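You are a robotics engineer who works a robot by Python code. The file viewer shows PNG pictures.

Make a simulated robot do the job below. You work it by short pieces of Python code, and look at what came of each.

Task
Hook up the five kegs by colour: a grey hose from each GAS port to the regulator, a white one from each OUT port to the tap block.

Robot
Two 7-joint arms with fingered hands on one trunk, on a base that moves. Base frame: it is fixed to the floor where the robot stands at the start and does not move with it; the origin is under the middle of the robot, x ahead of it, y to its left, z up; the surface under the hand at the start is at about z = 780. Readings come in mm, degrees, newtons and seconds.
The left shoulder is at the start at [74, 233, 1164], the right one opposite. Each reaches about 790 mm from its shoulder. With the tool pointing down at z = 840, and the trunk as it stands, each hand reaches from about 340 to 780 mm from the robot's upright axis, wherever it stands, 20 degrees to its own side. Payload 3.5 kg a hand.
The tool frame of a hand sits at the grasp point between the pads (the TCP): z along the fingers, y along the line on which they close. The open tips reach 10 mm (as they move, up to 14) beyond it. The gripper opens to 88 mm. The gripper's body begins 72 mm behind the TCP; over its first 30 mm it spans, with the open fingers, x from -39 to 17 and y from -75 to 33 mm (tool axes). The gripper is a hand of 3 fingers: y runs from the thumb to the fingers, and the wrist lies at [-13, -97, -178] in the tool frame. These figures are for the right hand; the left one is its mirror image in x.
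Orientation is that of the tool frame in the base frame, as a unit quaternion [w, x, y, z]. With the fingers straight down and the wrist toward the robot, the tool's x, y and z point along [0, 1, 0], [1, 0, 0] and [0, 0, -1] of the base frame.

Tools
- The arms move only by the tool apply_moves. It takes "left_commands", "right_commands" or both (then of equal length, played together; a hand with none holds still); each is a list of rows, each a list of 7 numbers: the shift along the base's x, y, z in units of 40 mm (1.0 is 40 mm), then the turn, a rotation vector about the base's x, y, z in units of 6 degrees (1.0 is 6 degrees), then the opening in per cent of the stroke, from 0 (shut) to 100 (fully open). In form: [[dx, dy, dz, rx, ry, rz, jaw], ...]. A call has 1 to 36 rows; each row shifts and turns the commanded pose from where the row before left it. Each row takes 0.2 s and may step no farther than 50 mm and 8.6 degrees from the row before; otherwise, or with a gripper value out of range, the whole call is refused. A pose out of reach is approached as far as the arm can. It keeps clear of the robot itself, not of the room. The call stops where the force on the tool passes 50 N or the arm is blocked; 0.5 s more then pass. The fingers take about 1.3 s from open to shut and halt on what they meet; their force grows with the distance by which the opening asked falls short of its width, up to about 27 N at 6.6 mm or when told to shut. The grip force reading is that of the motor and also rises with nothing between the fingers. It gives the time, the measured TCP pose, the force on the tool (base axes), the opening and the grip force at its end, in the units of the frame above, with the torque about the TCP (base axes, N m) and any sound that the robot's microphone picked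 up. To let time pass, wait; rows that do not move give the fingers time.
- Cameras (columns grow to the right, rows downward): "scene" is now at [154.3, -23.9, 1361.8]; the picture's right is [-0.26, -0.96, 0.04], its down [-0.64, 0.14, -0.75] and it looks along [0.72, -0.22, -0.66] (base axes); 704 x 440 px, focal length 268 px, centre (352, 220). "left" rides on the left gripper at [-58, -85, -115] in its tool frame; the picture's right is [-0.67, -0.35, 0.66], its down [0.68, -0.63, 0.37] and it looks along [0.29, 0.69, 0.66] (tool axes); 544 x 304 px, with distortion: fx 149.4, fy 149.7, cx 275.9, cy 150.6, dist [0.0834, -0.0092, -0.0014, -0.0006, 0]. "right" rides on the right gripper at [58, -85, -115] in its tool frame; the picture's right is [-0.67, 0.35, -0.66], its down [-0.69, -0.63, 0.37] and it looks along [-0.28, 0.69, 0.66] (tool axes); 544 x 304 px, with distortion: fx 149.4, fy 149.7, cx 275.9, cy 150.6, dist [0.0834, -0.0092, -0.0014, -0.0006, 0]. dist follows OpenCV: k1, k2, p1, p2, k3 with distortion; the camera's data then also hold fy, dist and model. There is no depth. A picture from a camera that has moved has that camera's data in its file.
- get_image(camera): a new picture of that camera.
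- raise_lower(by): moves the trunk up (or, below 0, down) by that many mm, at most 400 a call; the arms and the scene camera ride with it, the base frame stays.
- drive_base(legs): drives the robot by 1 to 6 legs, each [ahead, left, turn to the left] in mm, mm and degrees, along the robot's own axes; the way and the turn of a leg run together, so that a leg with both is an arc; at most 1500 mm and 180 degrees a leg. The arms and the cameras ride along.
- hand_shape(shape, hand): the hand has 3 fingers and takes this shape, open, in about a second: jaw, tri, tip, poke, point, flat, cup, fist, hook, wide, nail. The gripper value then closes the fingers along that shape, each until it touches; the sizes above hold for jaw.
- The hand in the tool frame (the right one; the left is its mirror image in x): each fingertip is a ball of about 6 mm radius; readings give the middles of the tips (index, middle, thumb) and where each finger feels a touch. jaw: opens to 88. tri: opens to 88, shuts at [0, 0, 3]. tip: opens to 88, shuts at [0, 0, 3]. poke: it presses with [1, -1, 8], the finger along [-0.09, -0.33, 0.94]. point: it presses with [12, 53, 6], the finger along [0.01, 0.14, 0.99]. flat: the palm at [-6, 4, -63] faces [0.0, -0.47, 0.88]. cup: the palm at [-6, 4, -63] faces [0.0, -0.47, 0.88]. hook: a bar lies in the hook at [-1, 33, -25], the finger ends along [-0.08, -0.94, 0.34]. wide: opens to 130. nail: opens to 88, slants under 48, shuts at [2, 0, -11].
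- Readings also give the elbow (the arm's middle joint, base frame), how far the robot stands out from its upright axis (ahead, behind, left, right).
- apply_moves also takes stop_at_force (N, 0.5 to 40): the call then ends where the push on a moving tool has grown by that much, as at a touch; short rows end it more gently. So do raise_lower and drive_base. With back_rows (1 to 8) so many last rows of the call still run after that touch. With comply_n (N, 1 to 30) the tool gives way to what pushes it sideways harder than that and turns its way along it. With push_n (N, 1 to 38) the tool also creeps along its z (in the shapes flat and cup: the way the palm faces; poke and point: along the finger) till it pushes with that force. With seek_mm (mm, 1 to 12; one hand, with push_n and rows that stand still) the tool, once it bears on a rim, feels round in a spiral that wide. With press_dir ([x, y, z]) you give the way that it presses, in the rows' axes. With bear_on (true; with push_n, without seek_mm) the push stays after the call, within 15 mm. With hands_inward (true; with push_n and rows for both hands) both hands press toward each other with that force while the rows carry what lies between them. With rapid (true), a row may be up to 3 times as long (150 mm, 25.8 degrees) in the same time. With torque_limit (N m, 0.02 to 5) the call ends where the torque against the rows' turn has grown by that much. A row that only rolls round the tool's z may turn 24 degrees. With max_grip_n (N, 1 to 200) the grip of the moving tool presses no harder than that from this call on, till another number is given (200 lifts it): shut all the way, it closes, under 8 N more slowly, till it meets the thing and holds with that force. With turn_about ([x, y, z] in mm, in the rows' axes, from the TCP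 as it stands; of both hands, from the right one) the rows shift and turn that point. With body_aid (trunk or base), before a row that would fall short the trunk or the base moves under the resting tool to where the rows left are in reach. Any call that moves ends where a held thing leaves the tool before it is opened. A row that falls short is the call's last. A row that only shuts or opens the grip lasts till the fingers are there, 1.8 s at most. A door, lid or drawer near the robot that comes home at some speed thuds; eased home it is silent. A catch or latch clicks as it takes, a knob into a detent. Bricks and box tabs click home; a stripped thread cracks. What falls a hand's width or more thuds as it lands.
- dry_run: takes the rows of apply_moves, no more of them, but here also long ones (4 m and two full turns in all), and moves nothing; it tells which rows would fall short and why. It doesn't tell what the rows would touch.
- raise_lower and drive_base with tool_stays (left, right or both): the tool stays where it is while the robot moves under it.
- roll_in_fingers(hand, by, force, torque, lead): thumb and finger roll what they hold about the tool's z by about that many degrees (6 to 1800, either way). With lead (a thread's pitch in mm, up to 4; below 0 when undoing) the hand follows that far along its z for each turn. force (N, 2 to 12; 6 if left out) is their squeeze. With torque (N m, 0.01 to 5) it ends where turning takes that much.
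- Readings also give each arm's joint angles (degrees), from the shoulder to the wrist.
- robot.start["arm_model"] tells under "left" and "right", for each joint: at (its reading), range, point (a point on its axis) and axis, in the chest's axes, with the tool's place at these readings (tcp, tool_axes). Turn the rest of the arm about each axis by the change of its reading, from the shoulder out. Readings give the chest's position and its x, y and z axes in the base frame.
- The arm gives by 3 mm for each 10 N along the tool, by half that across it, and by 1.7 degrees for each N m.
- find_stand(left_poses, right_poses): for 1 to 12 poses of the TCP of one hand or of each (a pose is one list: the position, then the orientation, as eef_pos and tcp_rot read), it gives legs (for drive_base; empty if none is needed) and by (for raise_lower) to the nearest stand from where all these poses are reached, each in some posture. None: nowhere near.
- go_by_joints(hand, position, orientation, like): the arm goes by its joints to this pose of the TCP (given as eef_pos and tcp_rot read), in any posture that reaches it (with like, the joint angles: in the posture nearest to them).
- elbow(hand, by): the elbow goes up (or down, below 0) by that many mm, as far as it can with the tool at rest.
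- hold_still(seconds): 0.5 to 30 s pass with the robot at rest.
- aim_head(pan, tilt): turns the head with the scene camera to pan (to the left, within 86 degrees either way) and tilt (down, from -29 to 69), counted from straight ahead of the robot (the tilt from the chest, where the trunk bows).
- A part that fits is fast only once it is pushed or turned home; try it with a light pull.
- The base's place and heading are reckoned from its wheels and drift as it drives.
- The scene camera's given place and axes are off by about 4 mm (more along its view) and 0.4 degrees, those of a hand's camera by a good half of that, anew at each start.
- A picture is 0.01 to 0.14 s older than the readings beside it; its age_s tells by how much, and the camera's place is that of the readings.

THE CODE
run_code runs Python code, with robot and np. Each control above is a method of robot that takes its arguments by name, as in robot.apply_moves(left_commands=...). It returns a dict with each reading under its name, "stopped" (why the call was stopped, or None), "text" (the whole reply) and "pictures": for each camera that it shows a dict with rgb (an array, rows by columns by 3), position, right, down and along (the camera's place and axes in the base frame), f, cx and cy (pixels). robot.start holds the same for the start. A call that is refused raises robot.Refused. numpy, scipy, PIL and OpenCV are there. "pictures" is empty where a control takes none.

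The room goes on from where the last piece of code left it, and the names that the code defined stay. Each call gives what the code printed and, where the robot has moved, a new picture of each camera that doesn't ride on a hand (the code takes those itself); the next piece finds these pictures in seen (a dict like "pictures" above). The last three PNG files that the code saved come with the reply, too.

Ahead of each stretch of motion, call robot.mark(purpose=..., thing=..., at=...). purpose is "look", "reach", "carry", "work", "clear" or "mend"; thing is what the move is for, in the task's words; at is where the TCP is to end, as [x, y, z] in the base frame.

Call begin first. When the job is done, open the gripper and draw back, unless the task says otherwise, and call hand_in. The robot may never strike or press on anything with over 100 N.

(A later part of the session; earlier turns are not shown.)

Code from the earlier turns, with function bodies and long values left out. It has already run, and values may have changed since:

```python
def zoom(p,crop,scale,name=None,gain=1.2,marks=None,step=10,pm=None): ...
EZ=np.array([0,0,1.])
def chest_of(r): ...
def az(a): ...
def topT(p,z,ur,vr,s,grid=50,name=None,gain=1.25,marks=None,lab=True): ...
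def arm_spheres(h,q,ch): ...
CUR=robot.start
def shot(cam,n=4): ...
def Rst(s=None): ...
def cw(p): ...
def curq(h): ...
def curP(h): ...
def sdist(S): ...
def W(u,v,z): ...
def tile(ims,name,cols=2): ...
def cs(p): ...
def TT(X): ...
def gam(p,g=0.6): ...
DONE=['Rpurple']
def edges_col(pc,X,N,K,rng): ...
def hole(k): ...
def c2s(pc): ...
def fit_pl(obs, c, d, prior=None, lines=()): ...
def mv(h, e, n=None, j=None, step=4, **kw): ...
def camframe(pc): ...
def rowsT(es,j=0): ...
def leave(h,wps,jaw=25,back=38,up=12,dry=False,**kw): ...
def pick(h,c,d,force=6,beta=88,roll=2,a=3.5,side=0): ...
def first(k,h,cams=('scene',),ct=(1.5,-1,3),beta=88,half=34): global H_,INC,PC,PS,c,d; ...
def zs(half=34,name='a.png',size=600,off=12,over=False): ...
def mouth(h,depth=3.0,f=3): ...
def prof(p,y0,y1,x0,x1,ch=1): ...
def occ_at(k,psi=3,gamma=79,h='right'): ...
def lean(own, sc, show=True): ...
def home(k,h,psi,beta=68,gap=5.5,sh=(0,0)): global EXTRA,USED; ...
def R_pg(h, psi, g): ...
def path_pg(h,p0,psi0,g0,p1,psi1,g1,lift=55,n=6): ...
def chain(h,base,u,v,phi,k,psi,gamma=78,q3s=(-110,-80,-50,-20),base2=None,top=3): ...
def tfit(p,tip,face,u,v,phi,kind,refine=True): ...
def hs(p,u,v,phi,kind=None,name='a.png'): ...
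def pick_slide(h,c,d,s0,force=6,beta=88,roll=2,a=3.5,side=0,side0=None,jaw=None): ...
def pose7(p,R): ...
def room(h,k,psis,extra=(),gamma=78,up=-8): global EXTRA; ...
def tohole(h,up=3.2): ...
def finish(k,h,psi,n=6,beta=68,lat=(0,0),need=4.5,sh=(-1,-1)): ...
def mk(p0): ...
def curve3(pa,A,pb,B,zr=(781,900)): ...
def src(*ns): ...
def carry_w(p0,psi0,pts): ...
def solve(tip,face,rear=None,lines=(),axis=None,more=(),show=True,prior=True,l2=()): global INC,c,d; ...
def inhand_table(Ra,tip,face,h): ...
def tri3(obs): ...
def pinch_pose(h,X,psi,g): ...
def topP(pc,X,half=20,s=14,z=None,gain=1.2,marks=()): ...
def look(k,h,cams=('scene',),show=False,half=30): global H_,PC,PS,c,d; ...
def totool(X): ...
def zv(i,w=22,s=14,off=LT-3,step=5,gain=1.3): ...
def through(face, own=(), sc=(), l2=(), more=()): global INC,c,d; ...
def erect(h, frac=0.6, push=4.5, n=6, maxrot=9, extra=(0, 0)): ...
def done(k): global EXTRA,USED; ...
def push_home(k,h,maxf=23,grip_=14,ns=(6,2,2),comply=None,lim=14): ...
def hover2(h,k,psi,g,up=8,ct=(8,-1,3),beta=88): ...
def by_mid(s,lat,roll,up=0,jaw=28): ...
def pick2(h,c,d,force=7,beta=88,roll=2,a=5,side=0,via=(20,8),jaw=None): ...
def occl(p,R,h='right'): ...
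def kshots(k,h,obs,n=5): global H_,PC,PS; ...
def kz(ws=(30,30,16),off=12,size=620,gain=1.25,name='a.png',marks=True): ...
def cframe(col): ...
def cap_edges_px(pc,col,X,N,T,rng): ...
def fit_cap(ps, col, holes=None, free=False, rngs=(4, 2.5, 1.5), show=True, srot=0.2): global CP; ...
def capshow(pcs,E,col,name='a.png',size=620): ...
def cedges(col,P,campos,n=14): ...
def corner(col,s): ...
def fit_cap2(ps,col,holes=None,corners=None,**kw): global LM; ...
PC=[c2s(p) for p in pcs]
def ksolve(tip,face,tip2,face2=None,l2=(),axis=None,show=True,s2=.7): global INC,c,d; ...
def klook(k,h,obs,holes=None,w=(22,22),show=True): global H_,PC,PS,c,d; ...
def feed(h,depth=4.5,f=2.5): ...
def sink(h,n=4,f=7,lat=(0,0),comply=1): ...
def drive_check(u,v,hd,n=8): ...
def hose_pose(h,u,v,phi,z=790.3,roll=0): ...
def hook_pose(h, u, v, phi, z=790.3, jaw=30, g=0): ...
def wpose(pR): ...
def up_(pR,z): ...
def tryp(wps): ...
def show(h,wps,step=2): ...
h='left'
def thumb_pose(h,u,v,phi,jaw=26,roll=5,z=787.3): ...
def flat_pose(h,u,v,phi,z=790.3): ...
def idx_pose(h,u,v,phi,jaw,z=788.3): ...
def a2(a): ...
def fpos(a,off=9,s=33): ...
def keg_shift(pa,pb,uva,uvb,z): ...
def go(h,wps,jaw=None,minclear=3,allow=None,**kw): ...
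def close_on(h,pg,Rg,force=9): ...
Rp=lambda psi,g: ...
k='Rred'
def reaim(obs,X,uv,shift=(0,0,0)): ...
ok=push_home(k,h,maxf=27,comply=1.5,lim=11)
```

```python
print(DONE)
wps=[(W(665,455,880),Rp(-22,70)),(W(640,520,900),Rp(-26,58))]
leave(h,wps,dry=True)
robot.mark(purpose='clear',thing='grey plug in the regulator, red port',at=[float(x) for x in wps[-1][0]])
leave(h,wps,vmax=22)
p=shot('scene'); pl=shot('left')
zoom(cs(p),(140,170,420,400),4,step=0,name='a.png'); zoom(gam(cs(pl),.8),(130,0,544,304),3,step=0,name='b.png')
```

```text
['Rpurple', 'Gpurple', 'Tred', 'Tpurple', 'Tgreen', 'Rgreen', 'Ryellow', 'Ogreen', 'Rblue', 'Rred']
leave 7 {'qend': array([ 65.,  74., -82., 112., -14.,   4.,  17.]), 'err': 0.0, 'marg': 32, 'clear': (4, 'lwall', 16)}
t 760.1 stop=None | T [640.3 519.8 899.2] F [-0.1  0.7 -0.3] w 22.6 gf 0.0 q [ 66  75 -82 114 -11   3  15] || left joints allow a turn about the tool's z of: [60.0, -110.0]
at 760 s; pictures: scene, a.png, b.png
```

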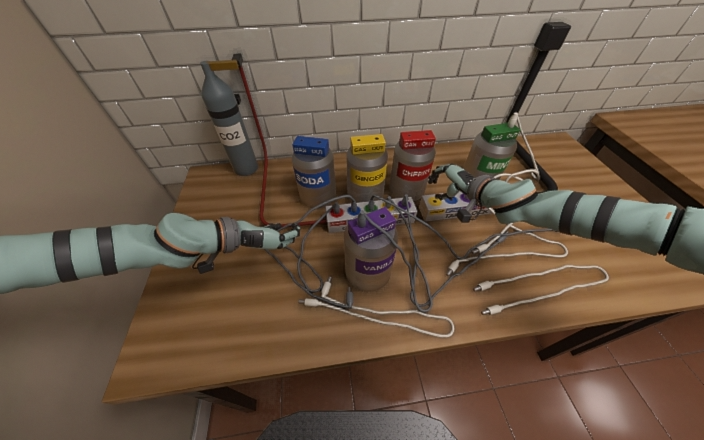

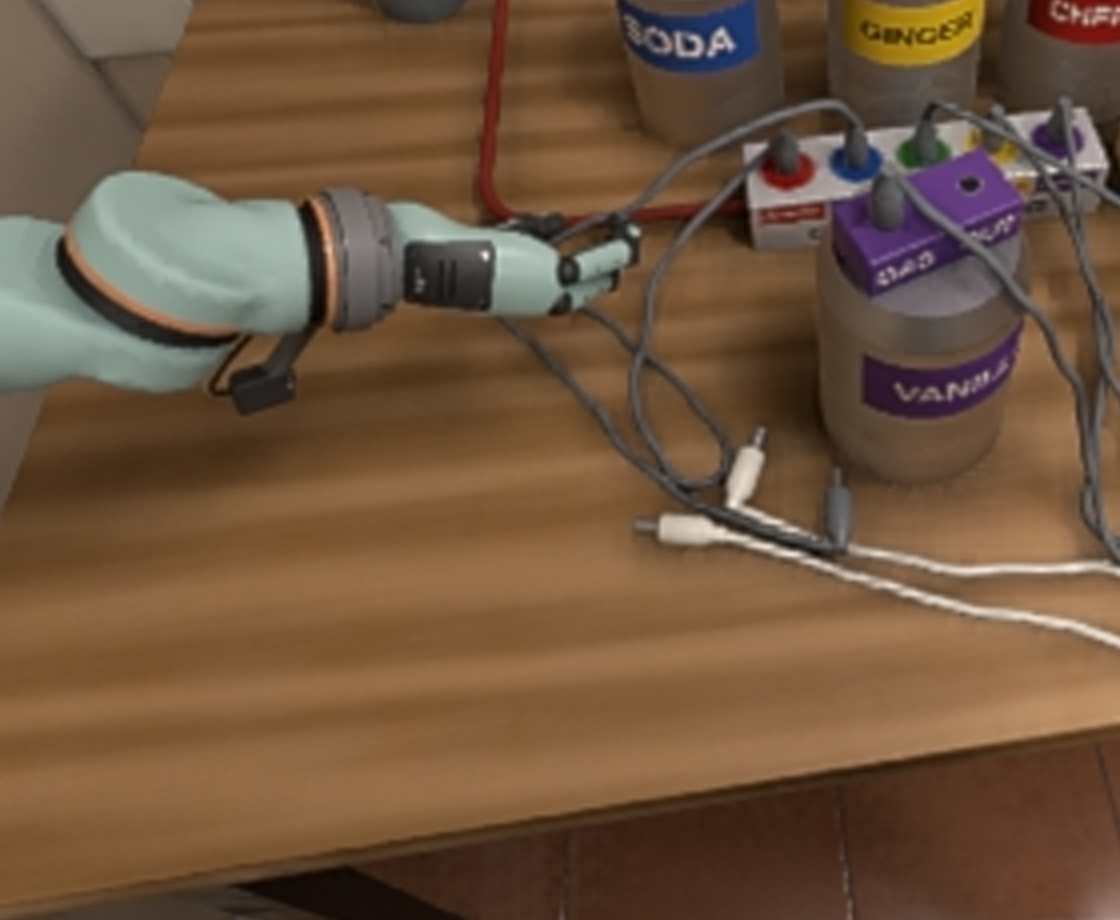

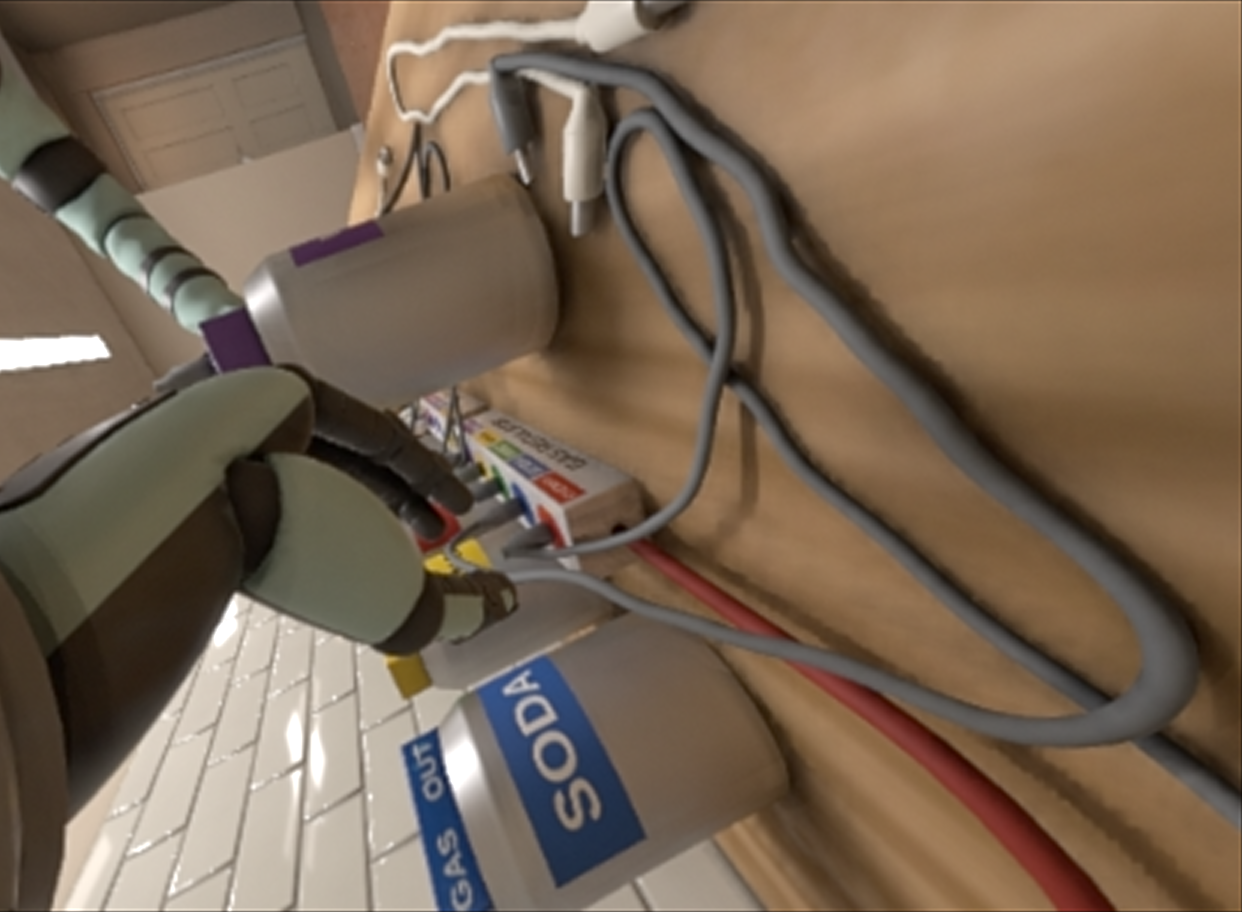

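```python
a=topT(cw(p),786,(400,850),(350,760),2,grid=25); b=topT(cw(pl),786,(400,850),(350,760),2,grid=25); tile([a,b],'a.png')
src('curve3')
```

```text
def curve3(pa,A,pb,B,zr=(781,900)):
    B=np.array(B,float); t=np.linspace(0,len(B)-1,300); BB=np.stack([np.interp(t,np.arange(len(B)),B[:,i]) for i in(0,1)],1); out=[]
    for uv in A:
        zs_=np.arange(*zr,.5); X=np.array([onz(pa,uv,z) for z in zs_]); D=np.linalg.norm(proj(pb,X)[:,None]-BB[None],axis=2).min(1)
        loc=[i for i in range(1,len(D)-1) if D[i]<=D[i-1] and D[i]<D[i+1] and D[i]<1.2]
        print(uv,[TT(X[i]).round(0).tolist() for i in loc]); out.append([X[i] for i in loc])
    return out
at 760 s; pictures: a.png
```

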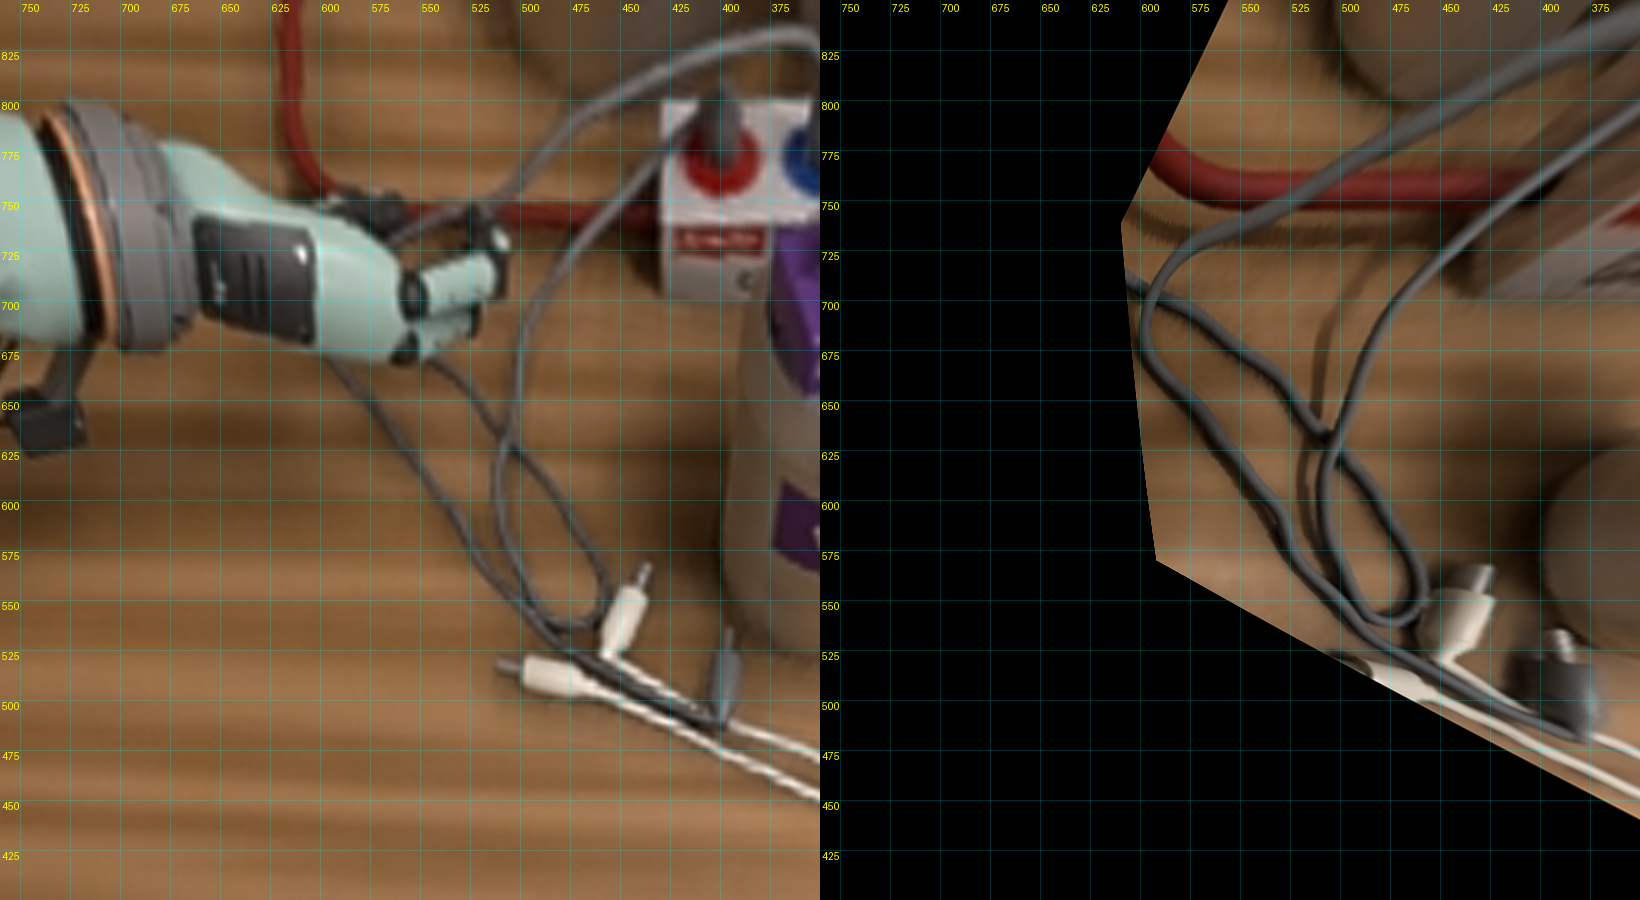

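```python
hp=hook_pose(h,652,559,-140,jaw=26)
wps=[(W(635,560,870),Rp(10,25)),up_(hp,28)]
dr=[hook_pose(h,650,620,-135,jaw=26),hook_pose(h,640,690,-125,jaw=26)]
show(h,wps+[hp]+dr,2)
```

```text
0 [640. 520. 899.] [ 66.  74. -82. 113. -11.   3.  15.] 0.0 (3, 'lwall', 16) elbow [ 419.  889. 1133.]
2 [639. 527. 894.] [ 72.  74. -89. 115.  -5.  -3.  22.] 0.0 (7, 'lwall', 16) elbow [ 425.  885. 1150.]
4 [638. 539. 886.] [  82.   74. -101.  116.    7.  -11.   30.] 0.0 (19, 'lwall', 16) elbow [ 436.  873. 1177.]
6 [636. 550. 877.] [  91.   72. -110.  116.   21.  -16.   36.] 0.0 (35, 'lwall', 16) elbow [ 447.  857. 1202.]
8 [636. 560. 865.] [  97.   69. -116.  114.   33.  -18.   42.] 0.0 (51, 'lwall', 16) elbow [ 457.  842. 1216.]
10 [637. 565. 847.] [  96.   67. -117.  110.   40.  -18.   48.] 0.0 (57, 'lwall', 16) elbow [ 462.  835. 1209.]
12 [638. 569. 826.] [  94.   65. -117.  106.   47.  -16.   54.] 0.0 (57, 'table', 2) elbow [ 468.  829. 1198.]
14 [636. 618. 792.] [  85.   69. -114.  103.   45.  -14.   58.] 0.0 (23, 'table', 2) elbow [ 452.  855. 1172.]
16 [626. 688. 790.] [  77.   79. -109.  105.   41.  -15.   62.] 0.0 (-5, 'lwall', 16) elbow [ 411.  897. 1172.]
17 [625. 698. 790.] [  76.   81. -108.  106.   40.  -16.   62.] 0.0 (-10, 'lwall', 16) elbow [ 404.  902. 1172.]
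at 760 s; pictures: none, as the robot has not moved
```

```python
robot.mark(purpose='reach',thing='grey soda hose (its bend, to draw the plug off the keg)',at=[float(x) for x in hp[0]])
go(h,wps)
pl=shot('left'); P_,R_=hp
zoom(gam(cs(pl),.8),(130,0,544,304),3,step=0,name='b.png',marks=[P_+R_@np.array([-5,17.5,3]),P_+R_@np.array([9,17.5,3]),P_+R_@np.array([0,-18,3])])
```

```text
t 763.4 stop=None | T [639.9 571.7 818.6] F [ 0.8 -0.2  0.1] w 22.6 gf 0.0 q [  92   65 -117  105   52  -16   55] || left joints allow a turn about the tool's z of: [310.0, -90.0]
at 763 s; pictures: scene, b.png
```

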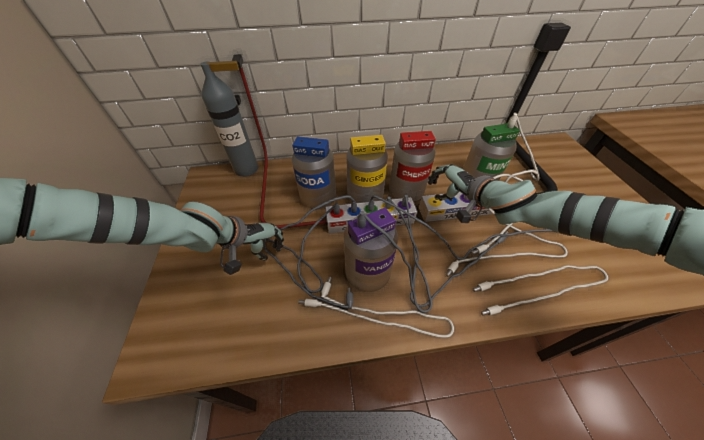

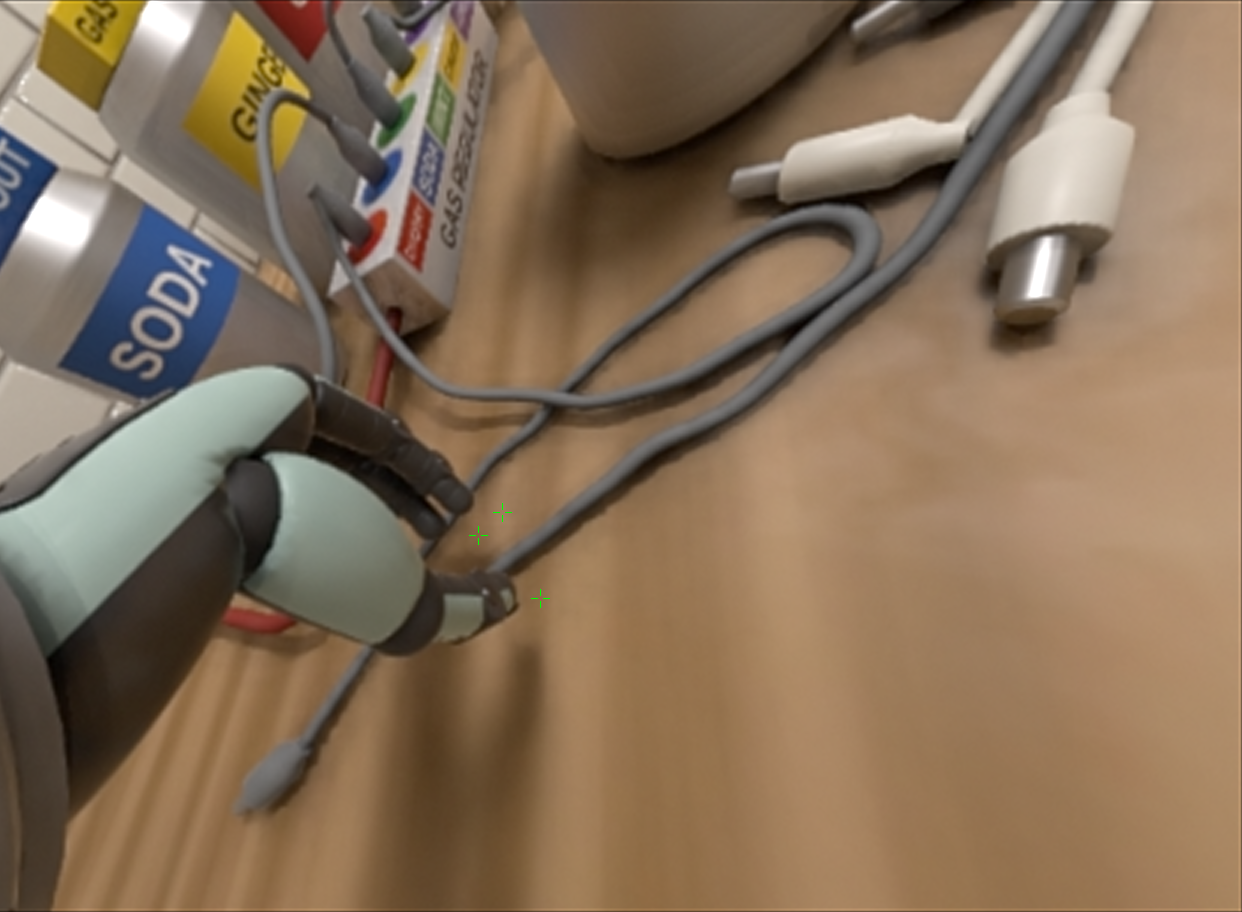

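```python
go(h,[up_(hp,8)],vmax=14,check=False)
go(h,[up_(hp,-6)],vmax=3,stop_at_force=2,smooth=0,check=False)
dr=[hook_pose(h,648,620,-135,jaw=26),hook_pose(h,640,680,-126,jaw=26)]
robot.mark(purpose='work',thing='grey soda hose (draw its plug off the keg)',at=[float(x) for x in dr[-1][0]])
go(h,dr,vmax=12,push_n=2,press_dir=[0,0,-1])
p=shot('scene'); pl=shot('left')
topT(cw(p),786,(400,850),(300,760),2.4,grid=25,name='a.png'); zoom(gam(cs(pl),.8),(130,0,544,304),3,step=0,name='b.png')
```

```text
t 764.4 stop=None | T [638.3 570.9 797.9] F [-1.  -0.3 -0.2] w 22.6 gf 0.0 q [  89   64 -115  102   51  -16   55] || left joints allow a turn about the tool's z of: [310.0, -100.0]
t 766.1 stop=stopped in row 6 (left hand): the force on the tool changed by as much as was asked; the commanded pose now lies on the row's line, as far along as the tool got | T [639.8 570.3 789.1] F [0.  0.4 1.2] w 22.6 gf 0.1 q [  86   63 -113  101   49  -16   55] || left_touch: [-, -, [-4.4, -20.8, 9.5]] ; left joints allow a turn about the tool's z of: [300.0, -100.0] ; stopped in row 6 (left hand): the force on the tool changed by as much as was asked; the commanded pose now lies on the row's line, as far along as the tool got
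t 769.0 stop=None | T [623.4 686.  791.7] F [  2.3 -10.9   2.5] w 23.4 gf 0.0 q [  75   81 -105  107   42  -17   60] || left joints allow a turn about the tool's z of: [300.0, -90.0]
at 769 s; pictures: scene, a.png, b.png
```

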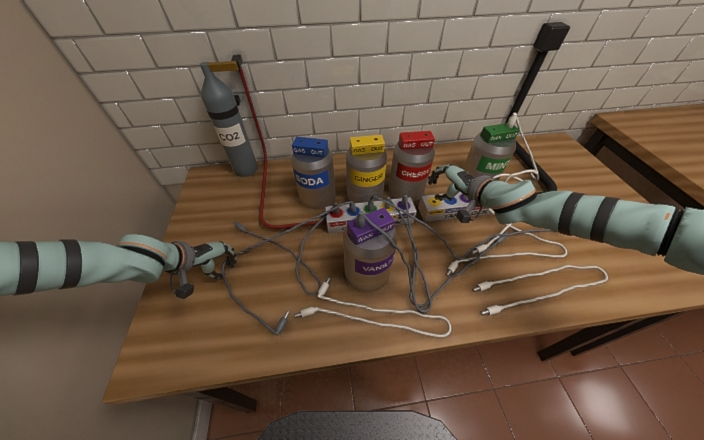

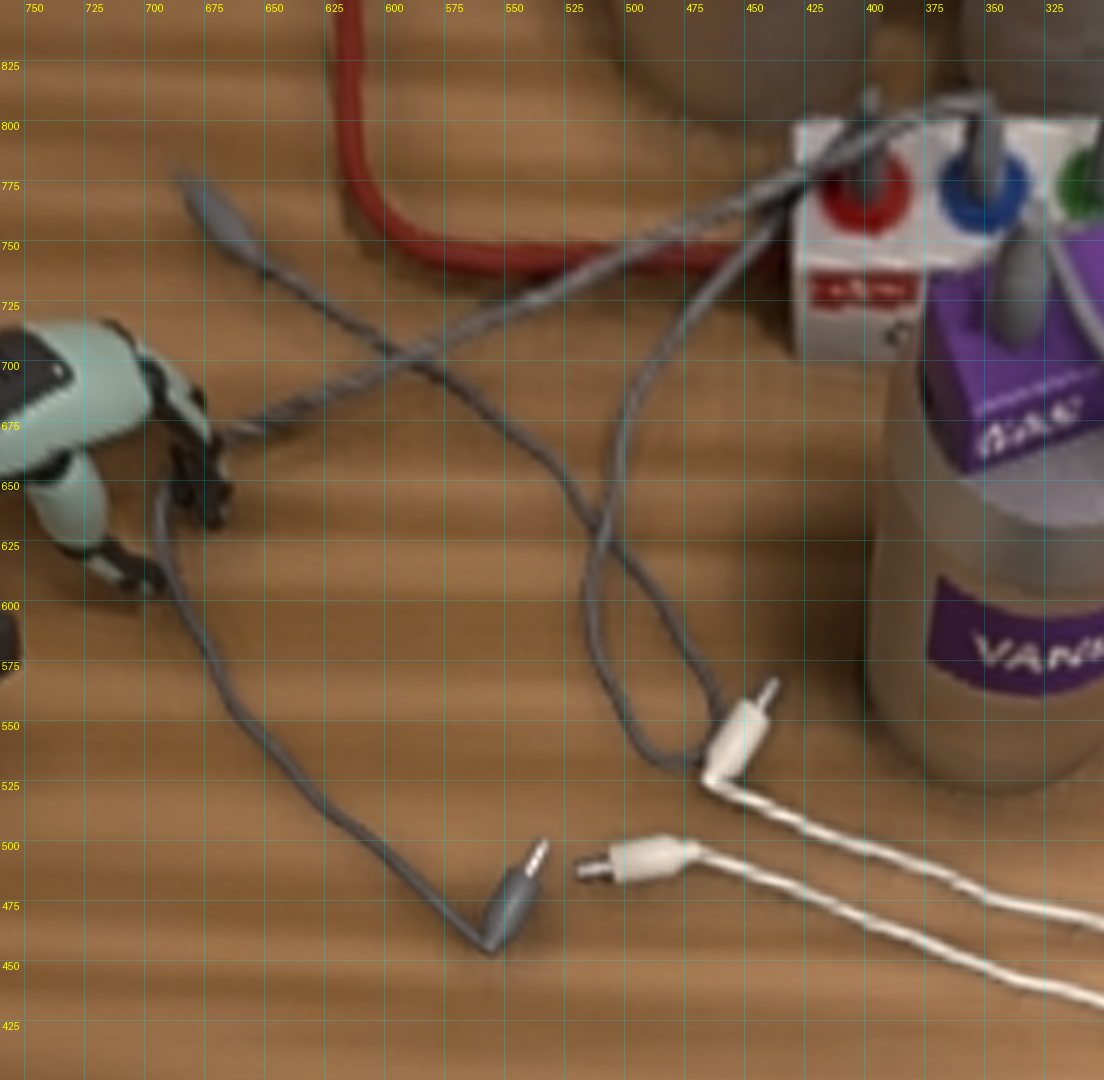

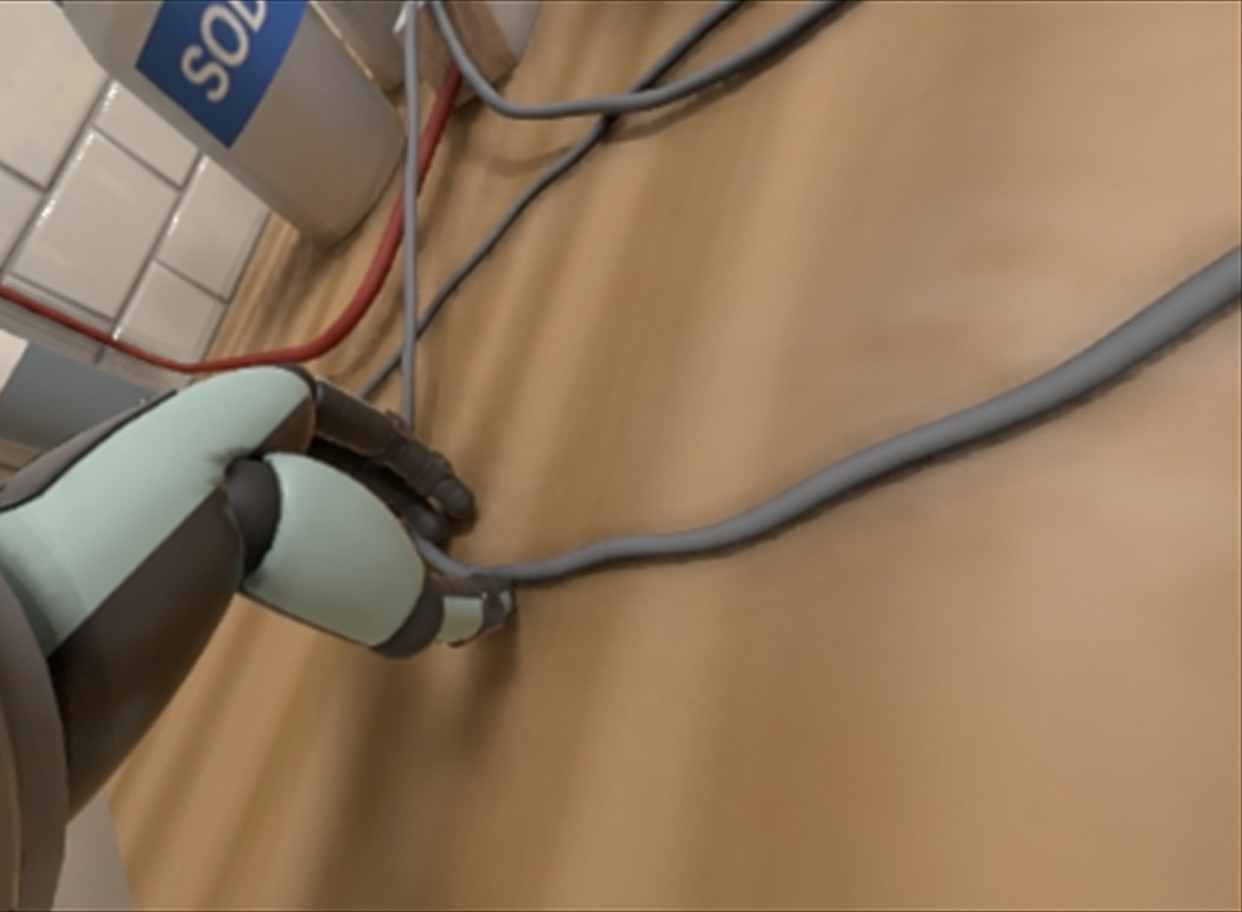

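```python
P,R=curP(h); e=Rst().T@az(-75)
robot.mark(purpose='clear',thing='grey soda hose',at=[float(x) for x in P+16*e+40*EZ])
go(h,[(P+10*e+1*EZ,R),(P+16*e+12*EZ,R),(P+12*e+42*EZ,R)],vmax=14)
p=shot('scene'); pl=shot('left')
topT(cw(p),786,(400,850),(300,760),2.4,grid=25,name='a.png'); zoom(cs(p),(310,185,380,235),12,step=0,name='b.png')
```

```text
t 770.9 stop=None | T [626.9 678.2 831. ] F [ 0.7 -0.4  0.2] w 22.9 gf 0.1 q [  84   83 -110  111   52  -20   56] || left joints allow a turn about the tool's z of: [0.0, -90.0]
at 771 s; pictures: scene, a.png, b.png
```

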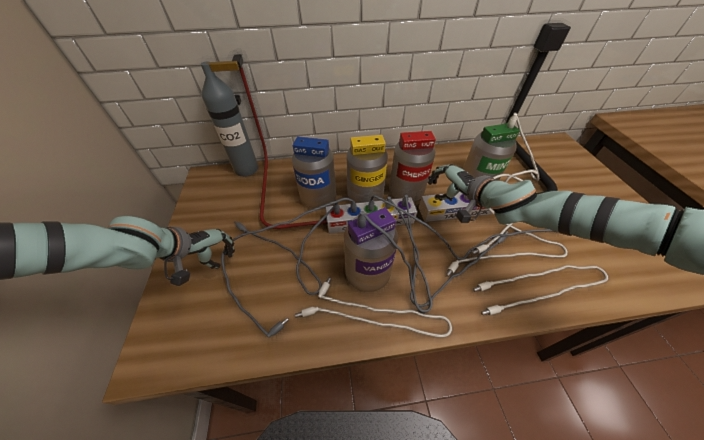

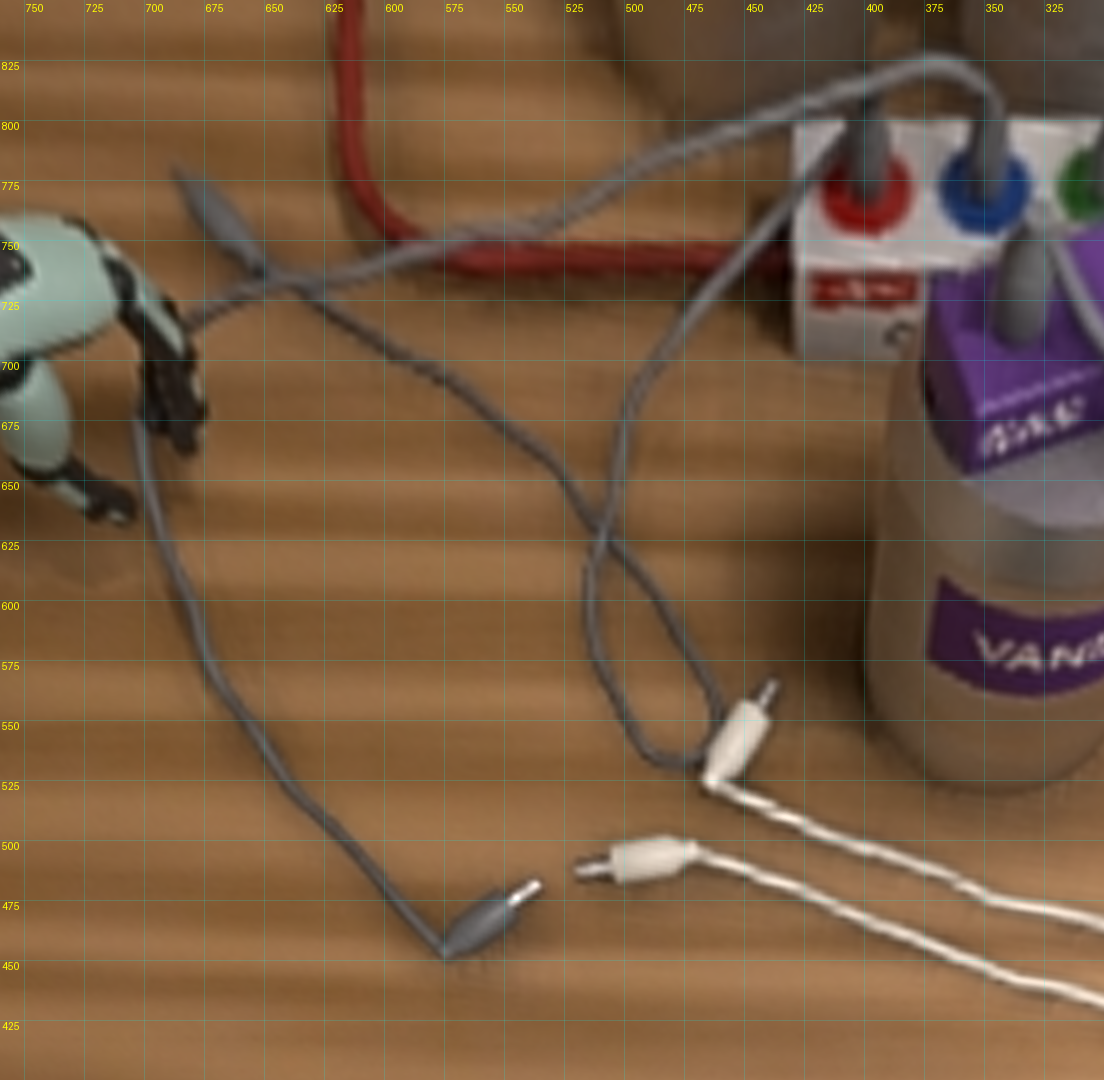

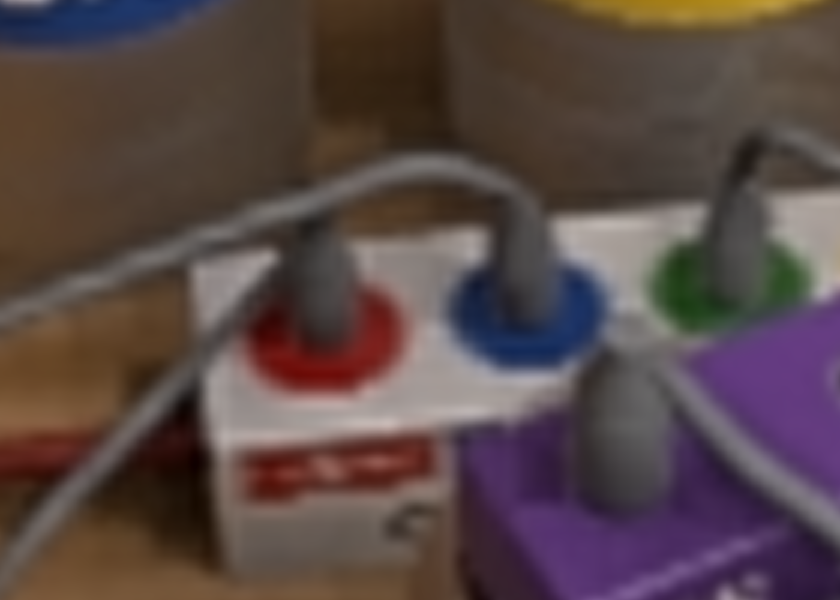

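```python
P,R=curP(h)
robot.mark(purpose='work',thing='grey soda hose (turn its plug for the grasp)',at=[float(x) for x in P+22*EZ+Rst().T@az(20)*16])
go(h,[(P+22*EZ+Rst().T@az(20)*16,R)],vmax=10)
p=shot('scene'); pl=shot('left')
topT(cw(p),786,(400,850),(300,760),2.4,grid=25,name='a.png'); zoom(gam(cs(pl),.8),(130,0,544,304),3,step=0,name='b.png')
```

```text
t 772.5 stop=None | T [642.2 683.3 853.6] F [-0.4 -1.3  0.1] w 23.8 gf 0.0 q [  93   83 -118  109   64  -18   46] || left joints allow a turn about the tool's z of: [0.0, -90.0]
at 772 s; pictures: scene, a.png, b.png
```

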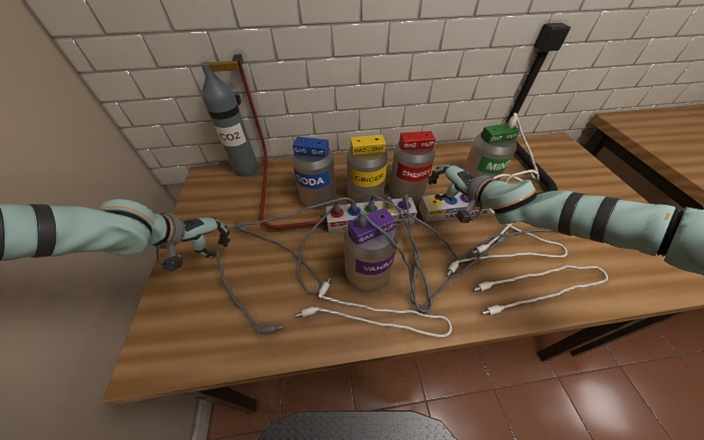

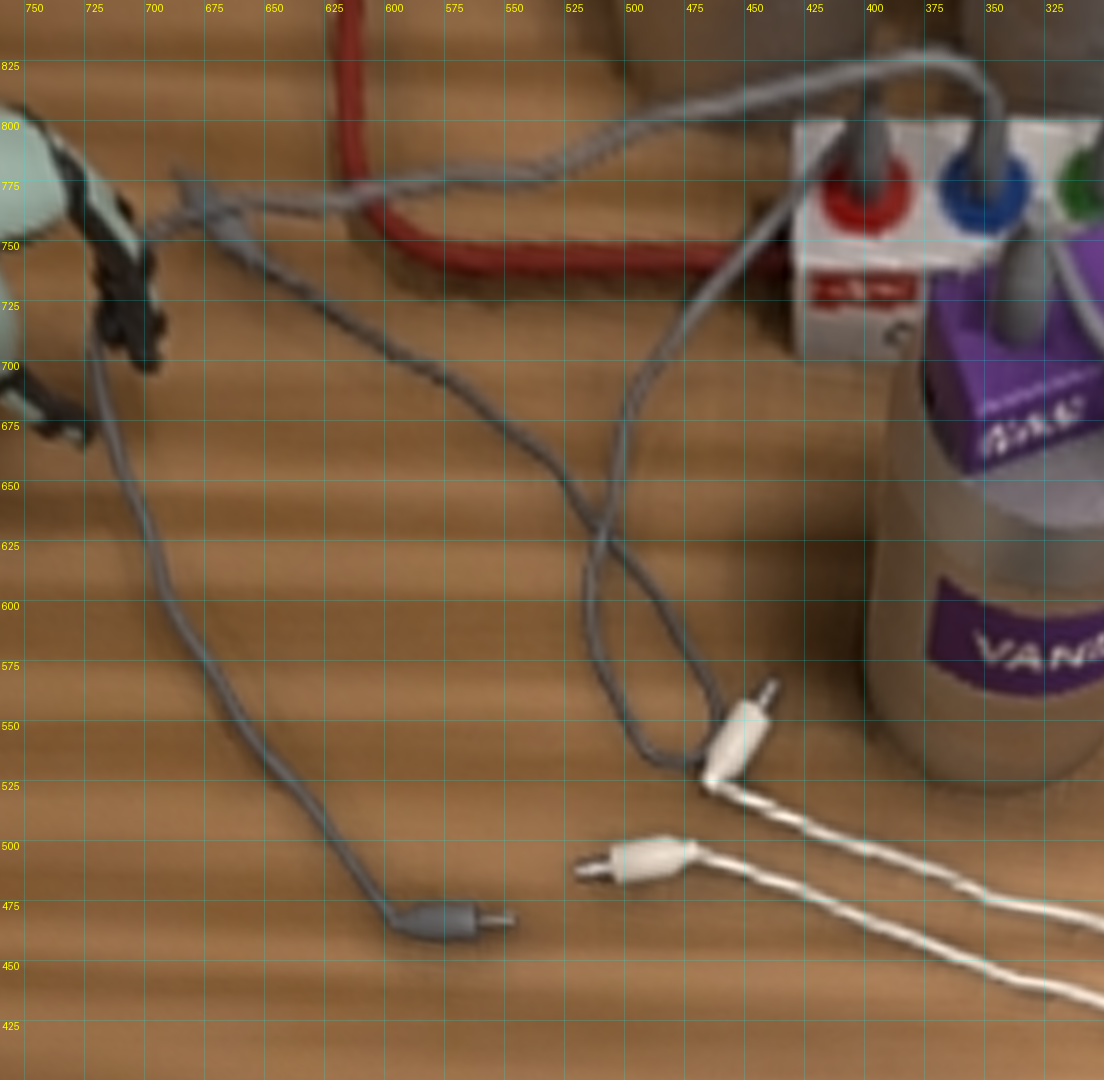

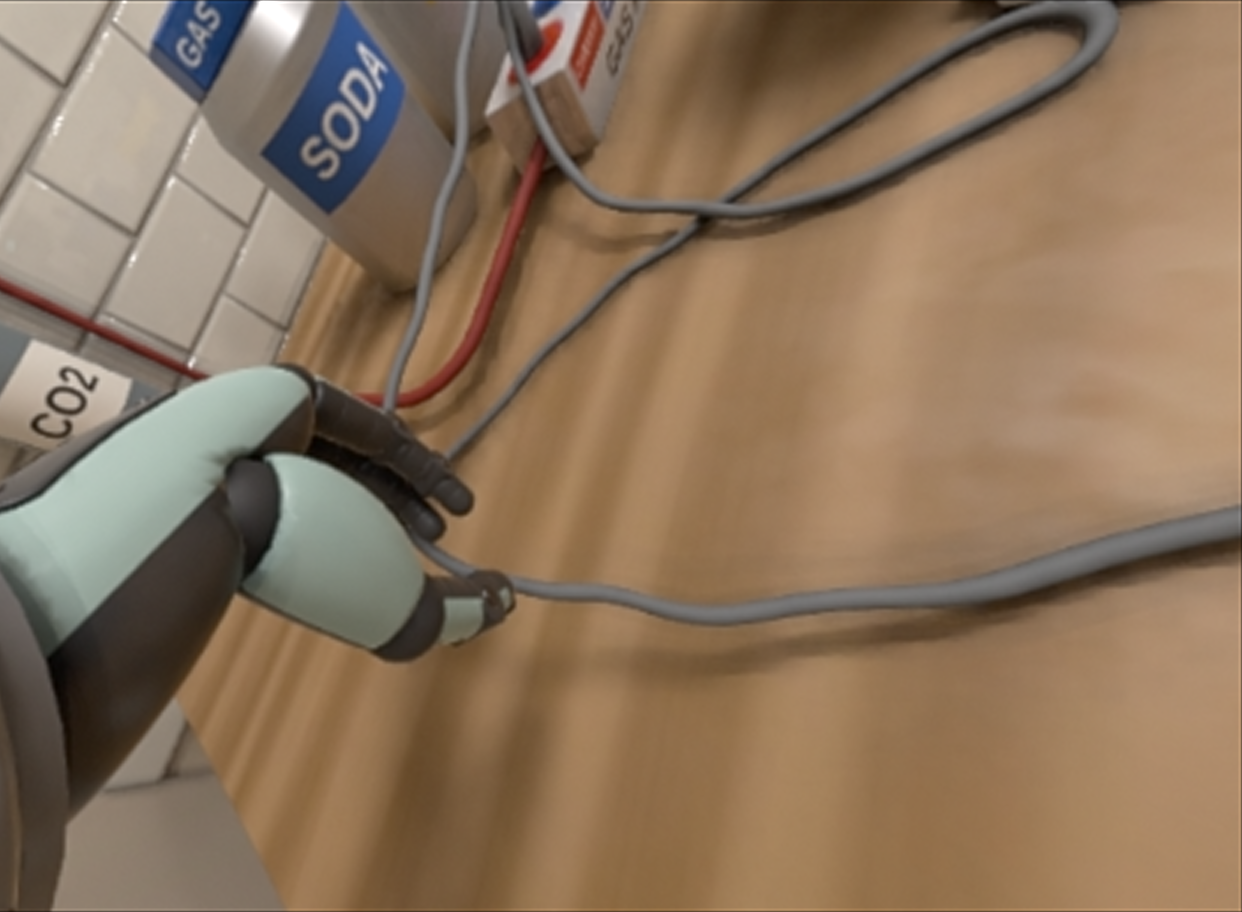

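```python
P,R=curP(h); e=Rst().T@az(-70)
robot.mark(purpose='clear',thing='grey soda hose',at=[float(x) for x in P+50*e-20*EZ])
go(h,[(P+20*e-22*EZ,R),(P+50*e-22*EZ,R)],vmax=14,jaw=50)
p=shot('scene'); pl=shot('left')
topT(cw(p),786,(400,850),(300,760),2.4,grid=25,name='a.png'); zoom(gam(cs(pl),.8),(130,0,544,304),3,step=0,name='b.png')
```

```text
t 774.0 stop=None | T [659.1 636.9 832.7] F [-0.5 -0.3  0. ] w 43.2 gf 0.1 q [  87   75 -109  105   57  -23   57] || left joints allow a turn about the tool's z of: [0.0, -90.0]
at 774 s; pictures: scene, a.png, b.png
```

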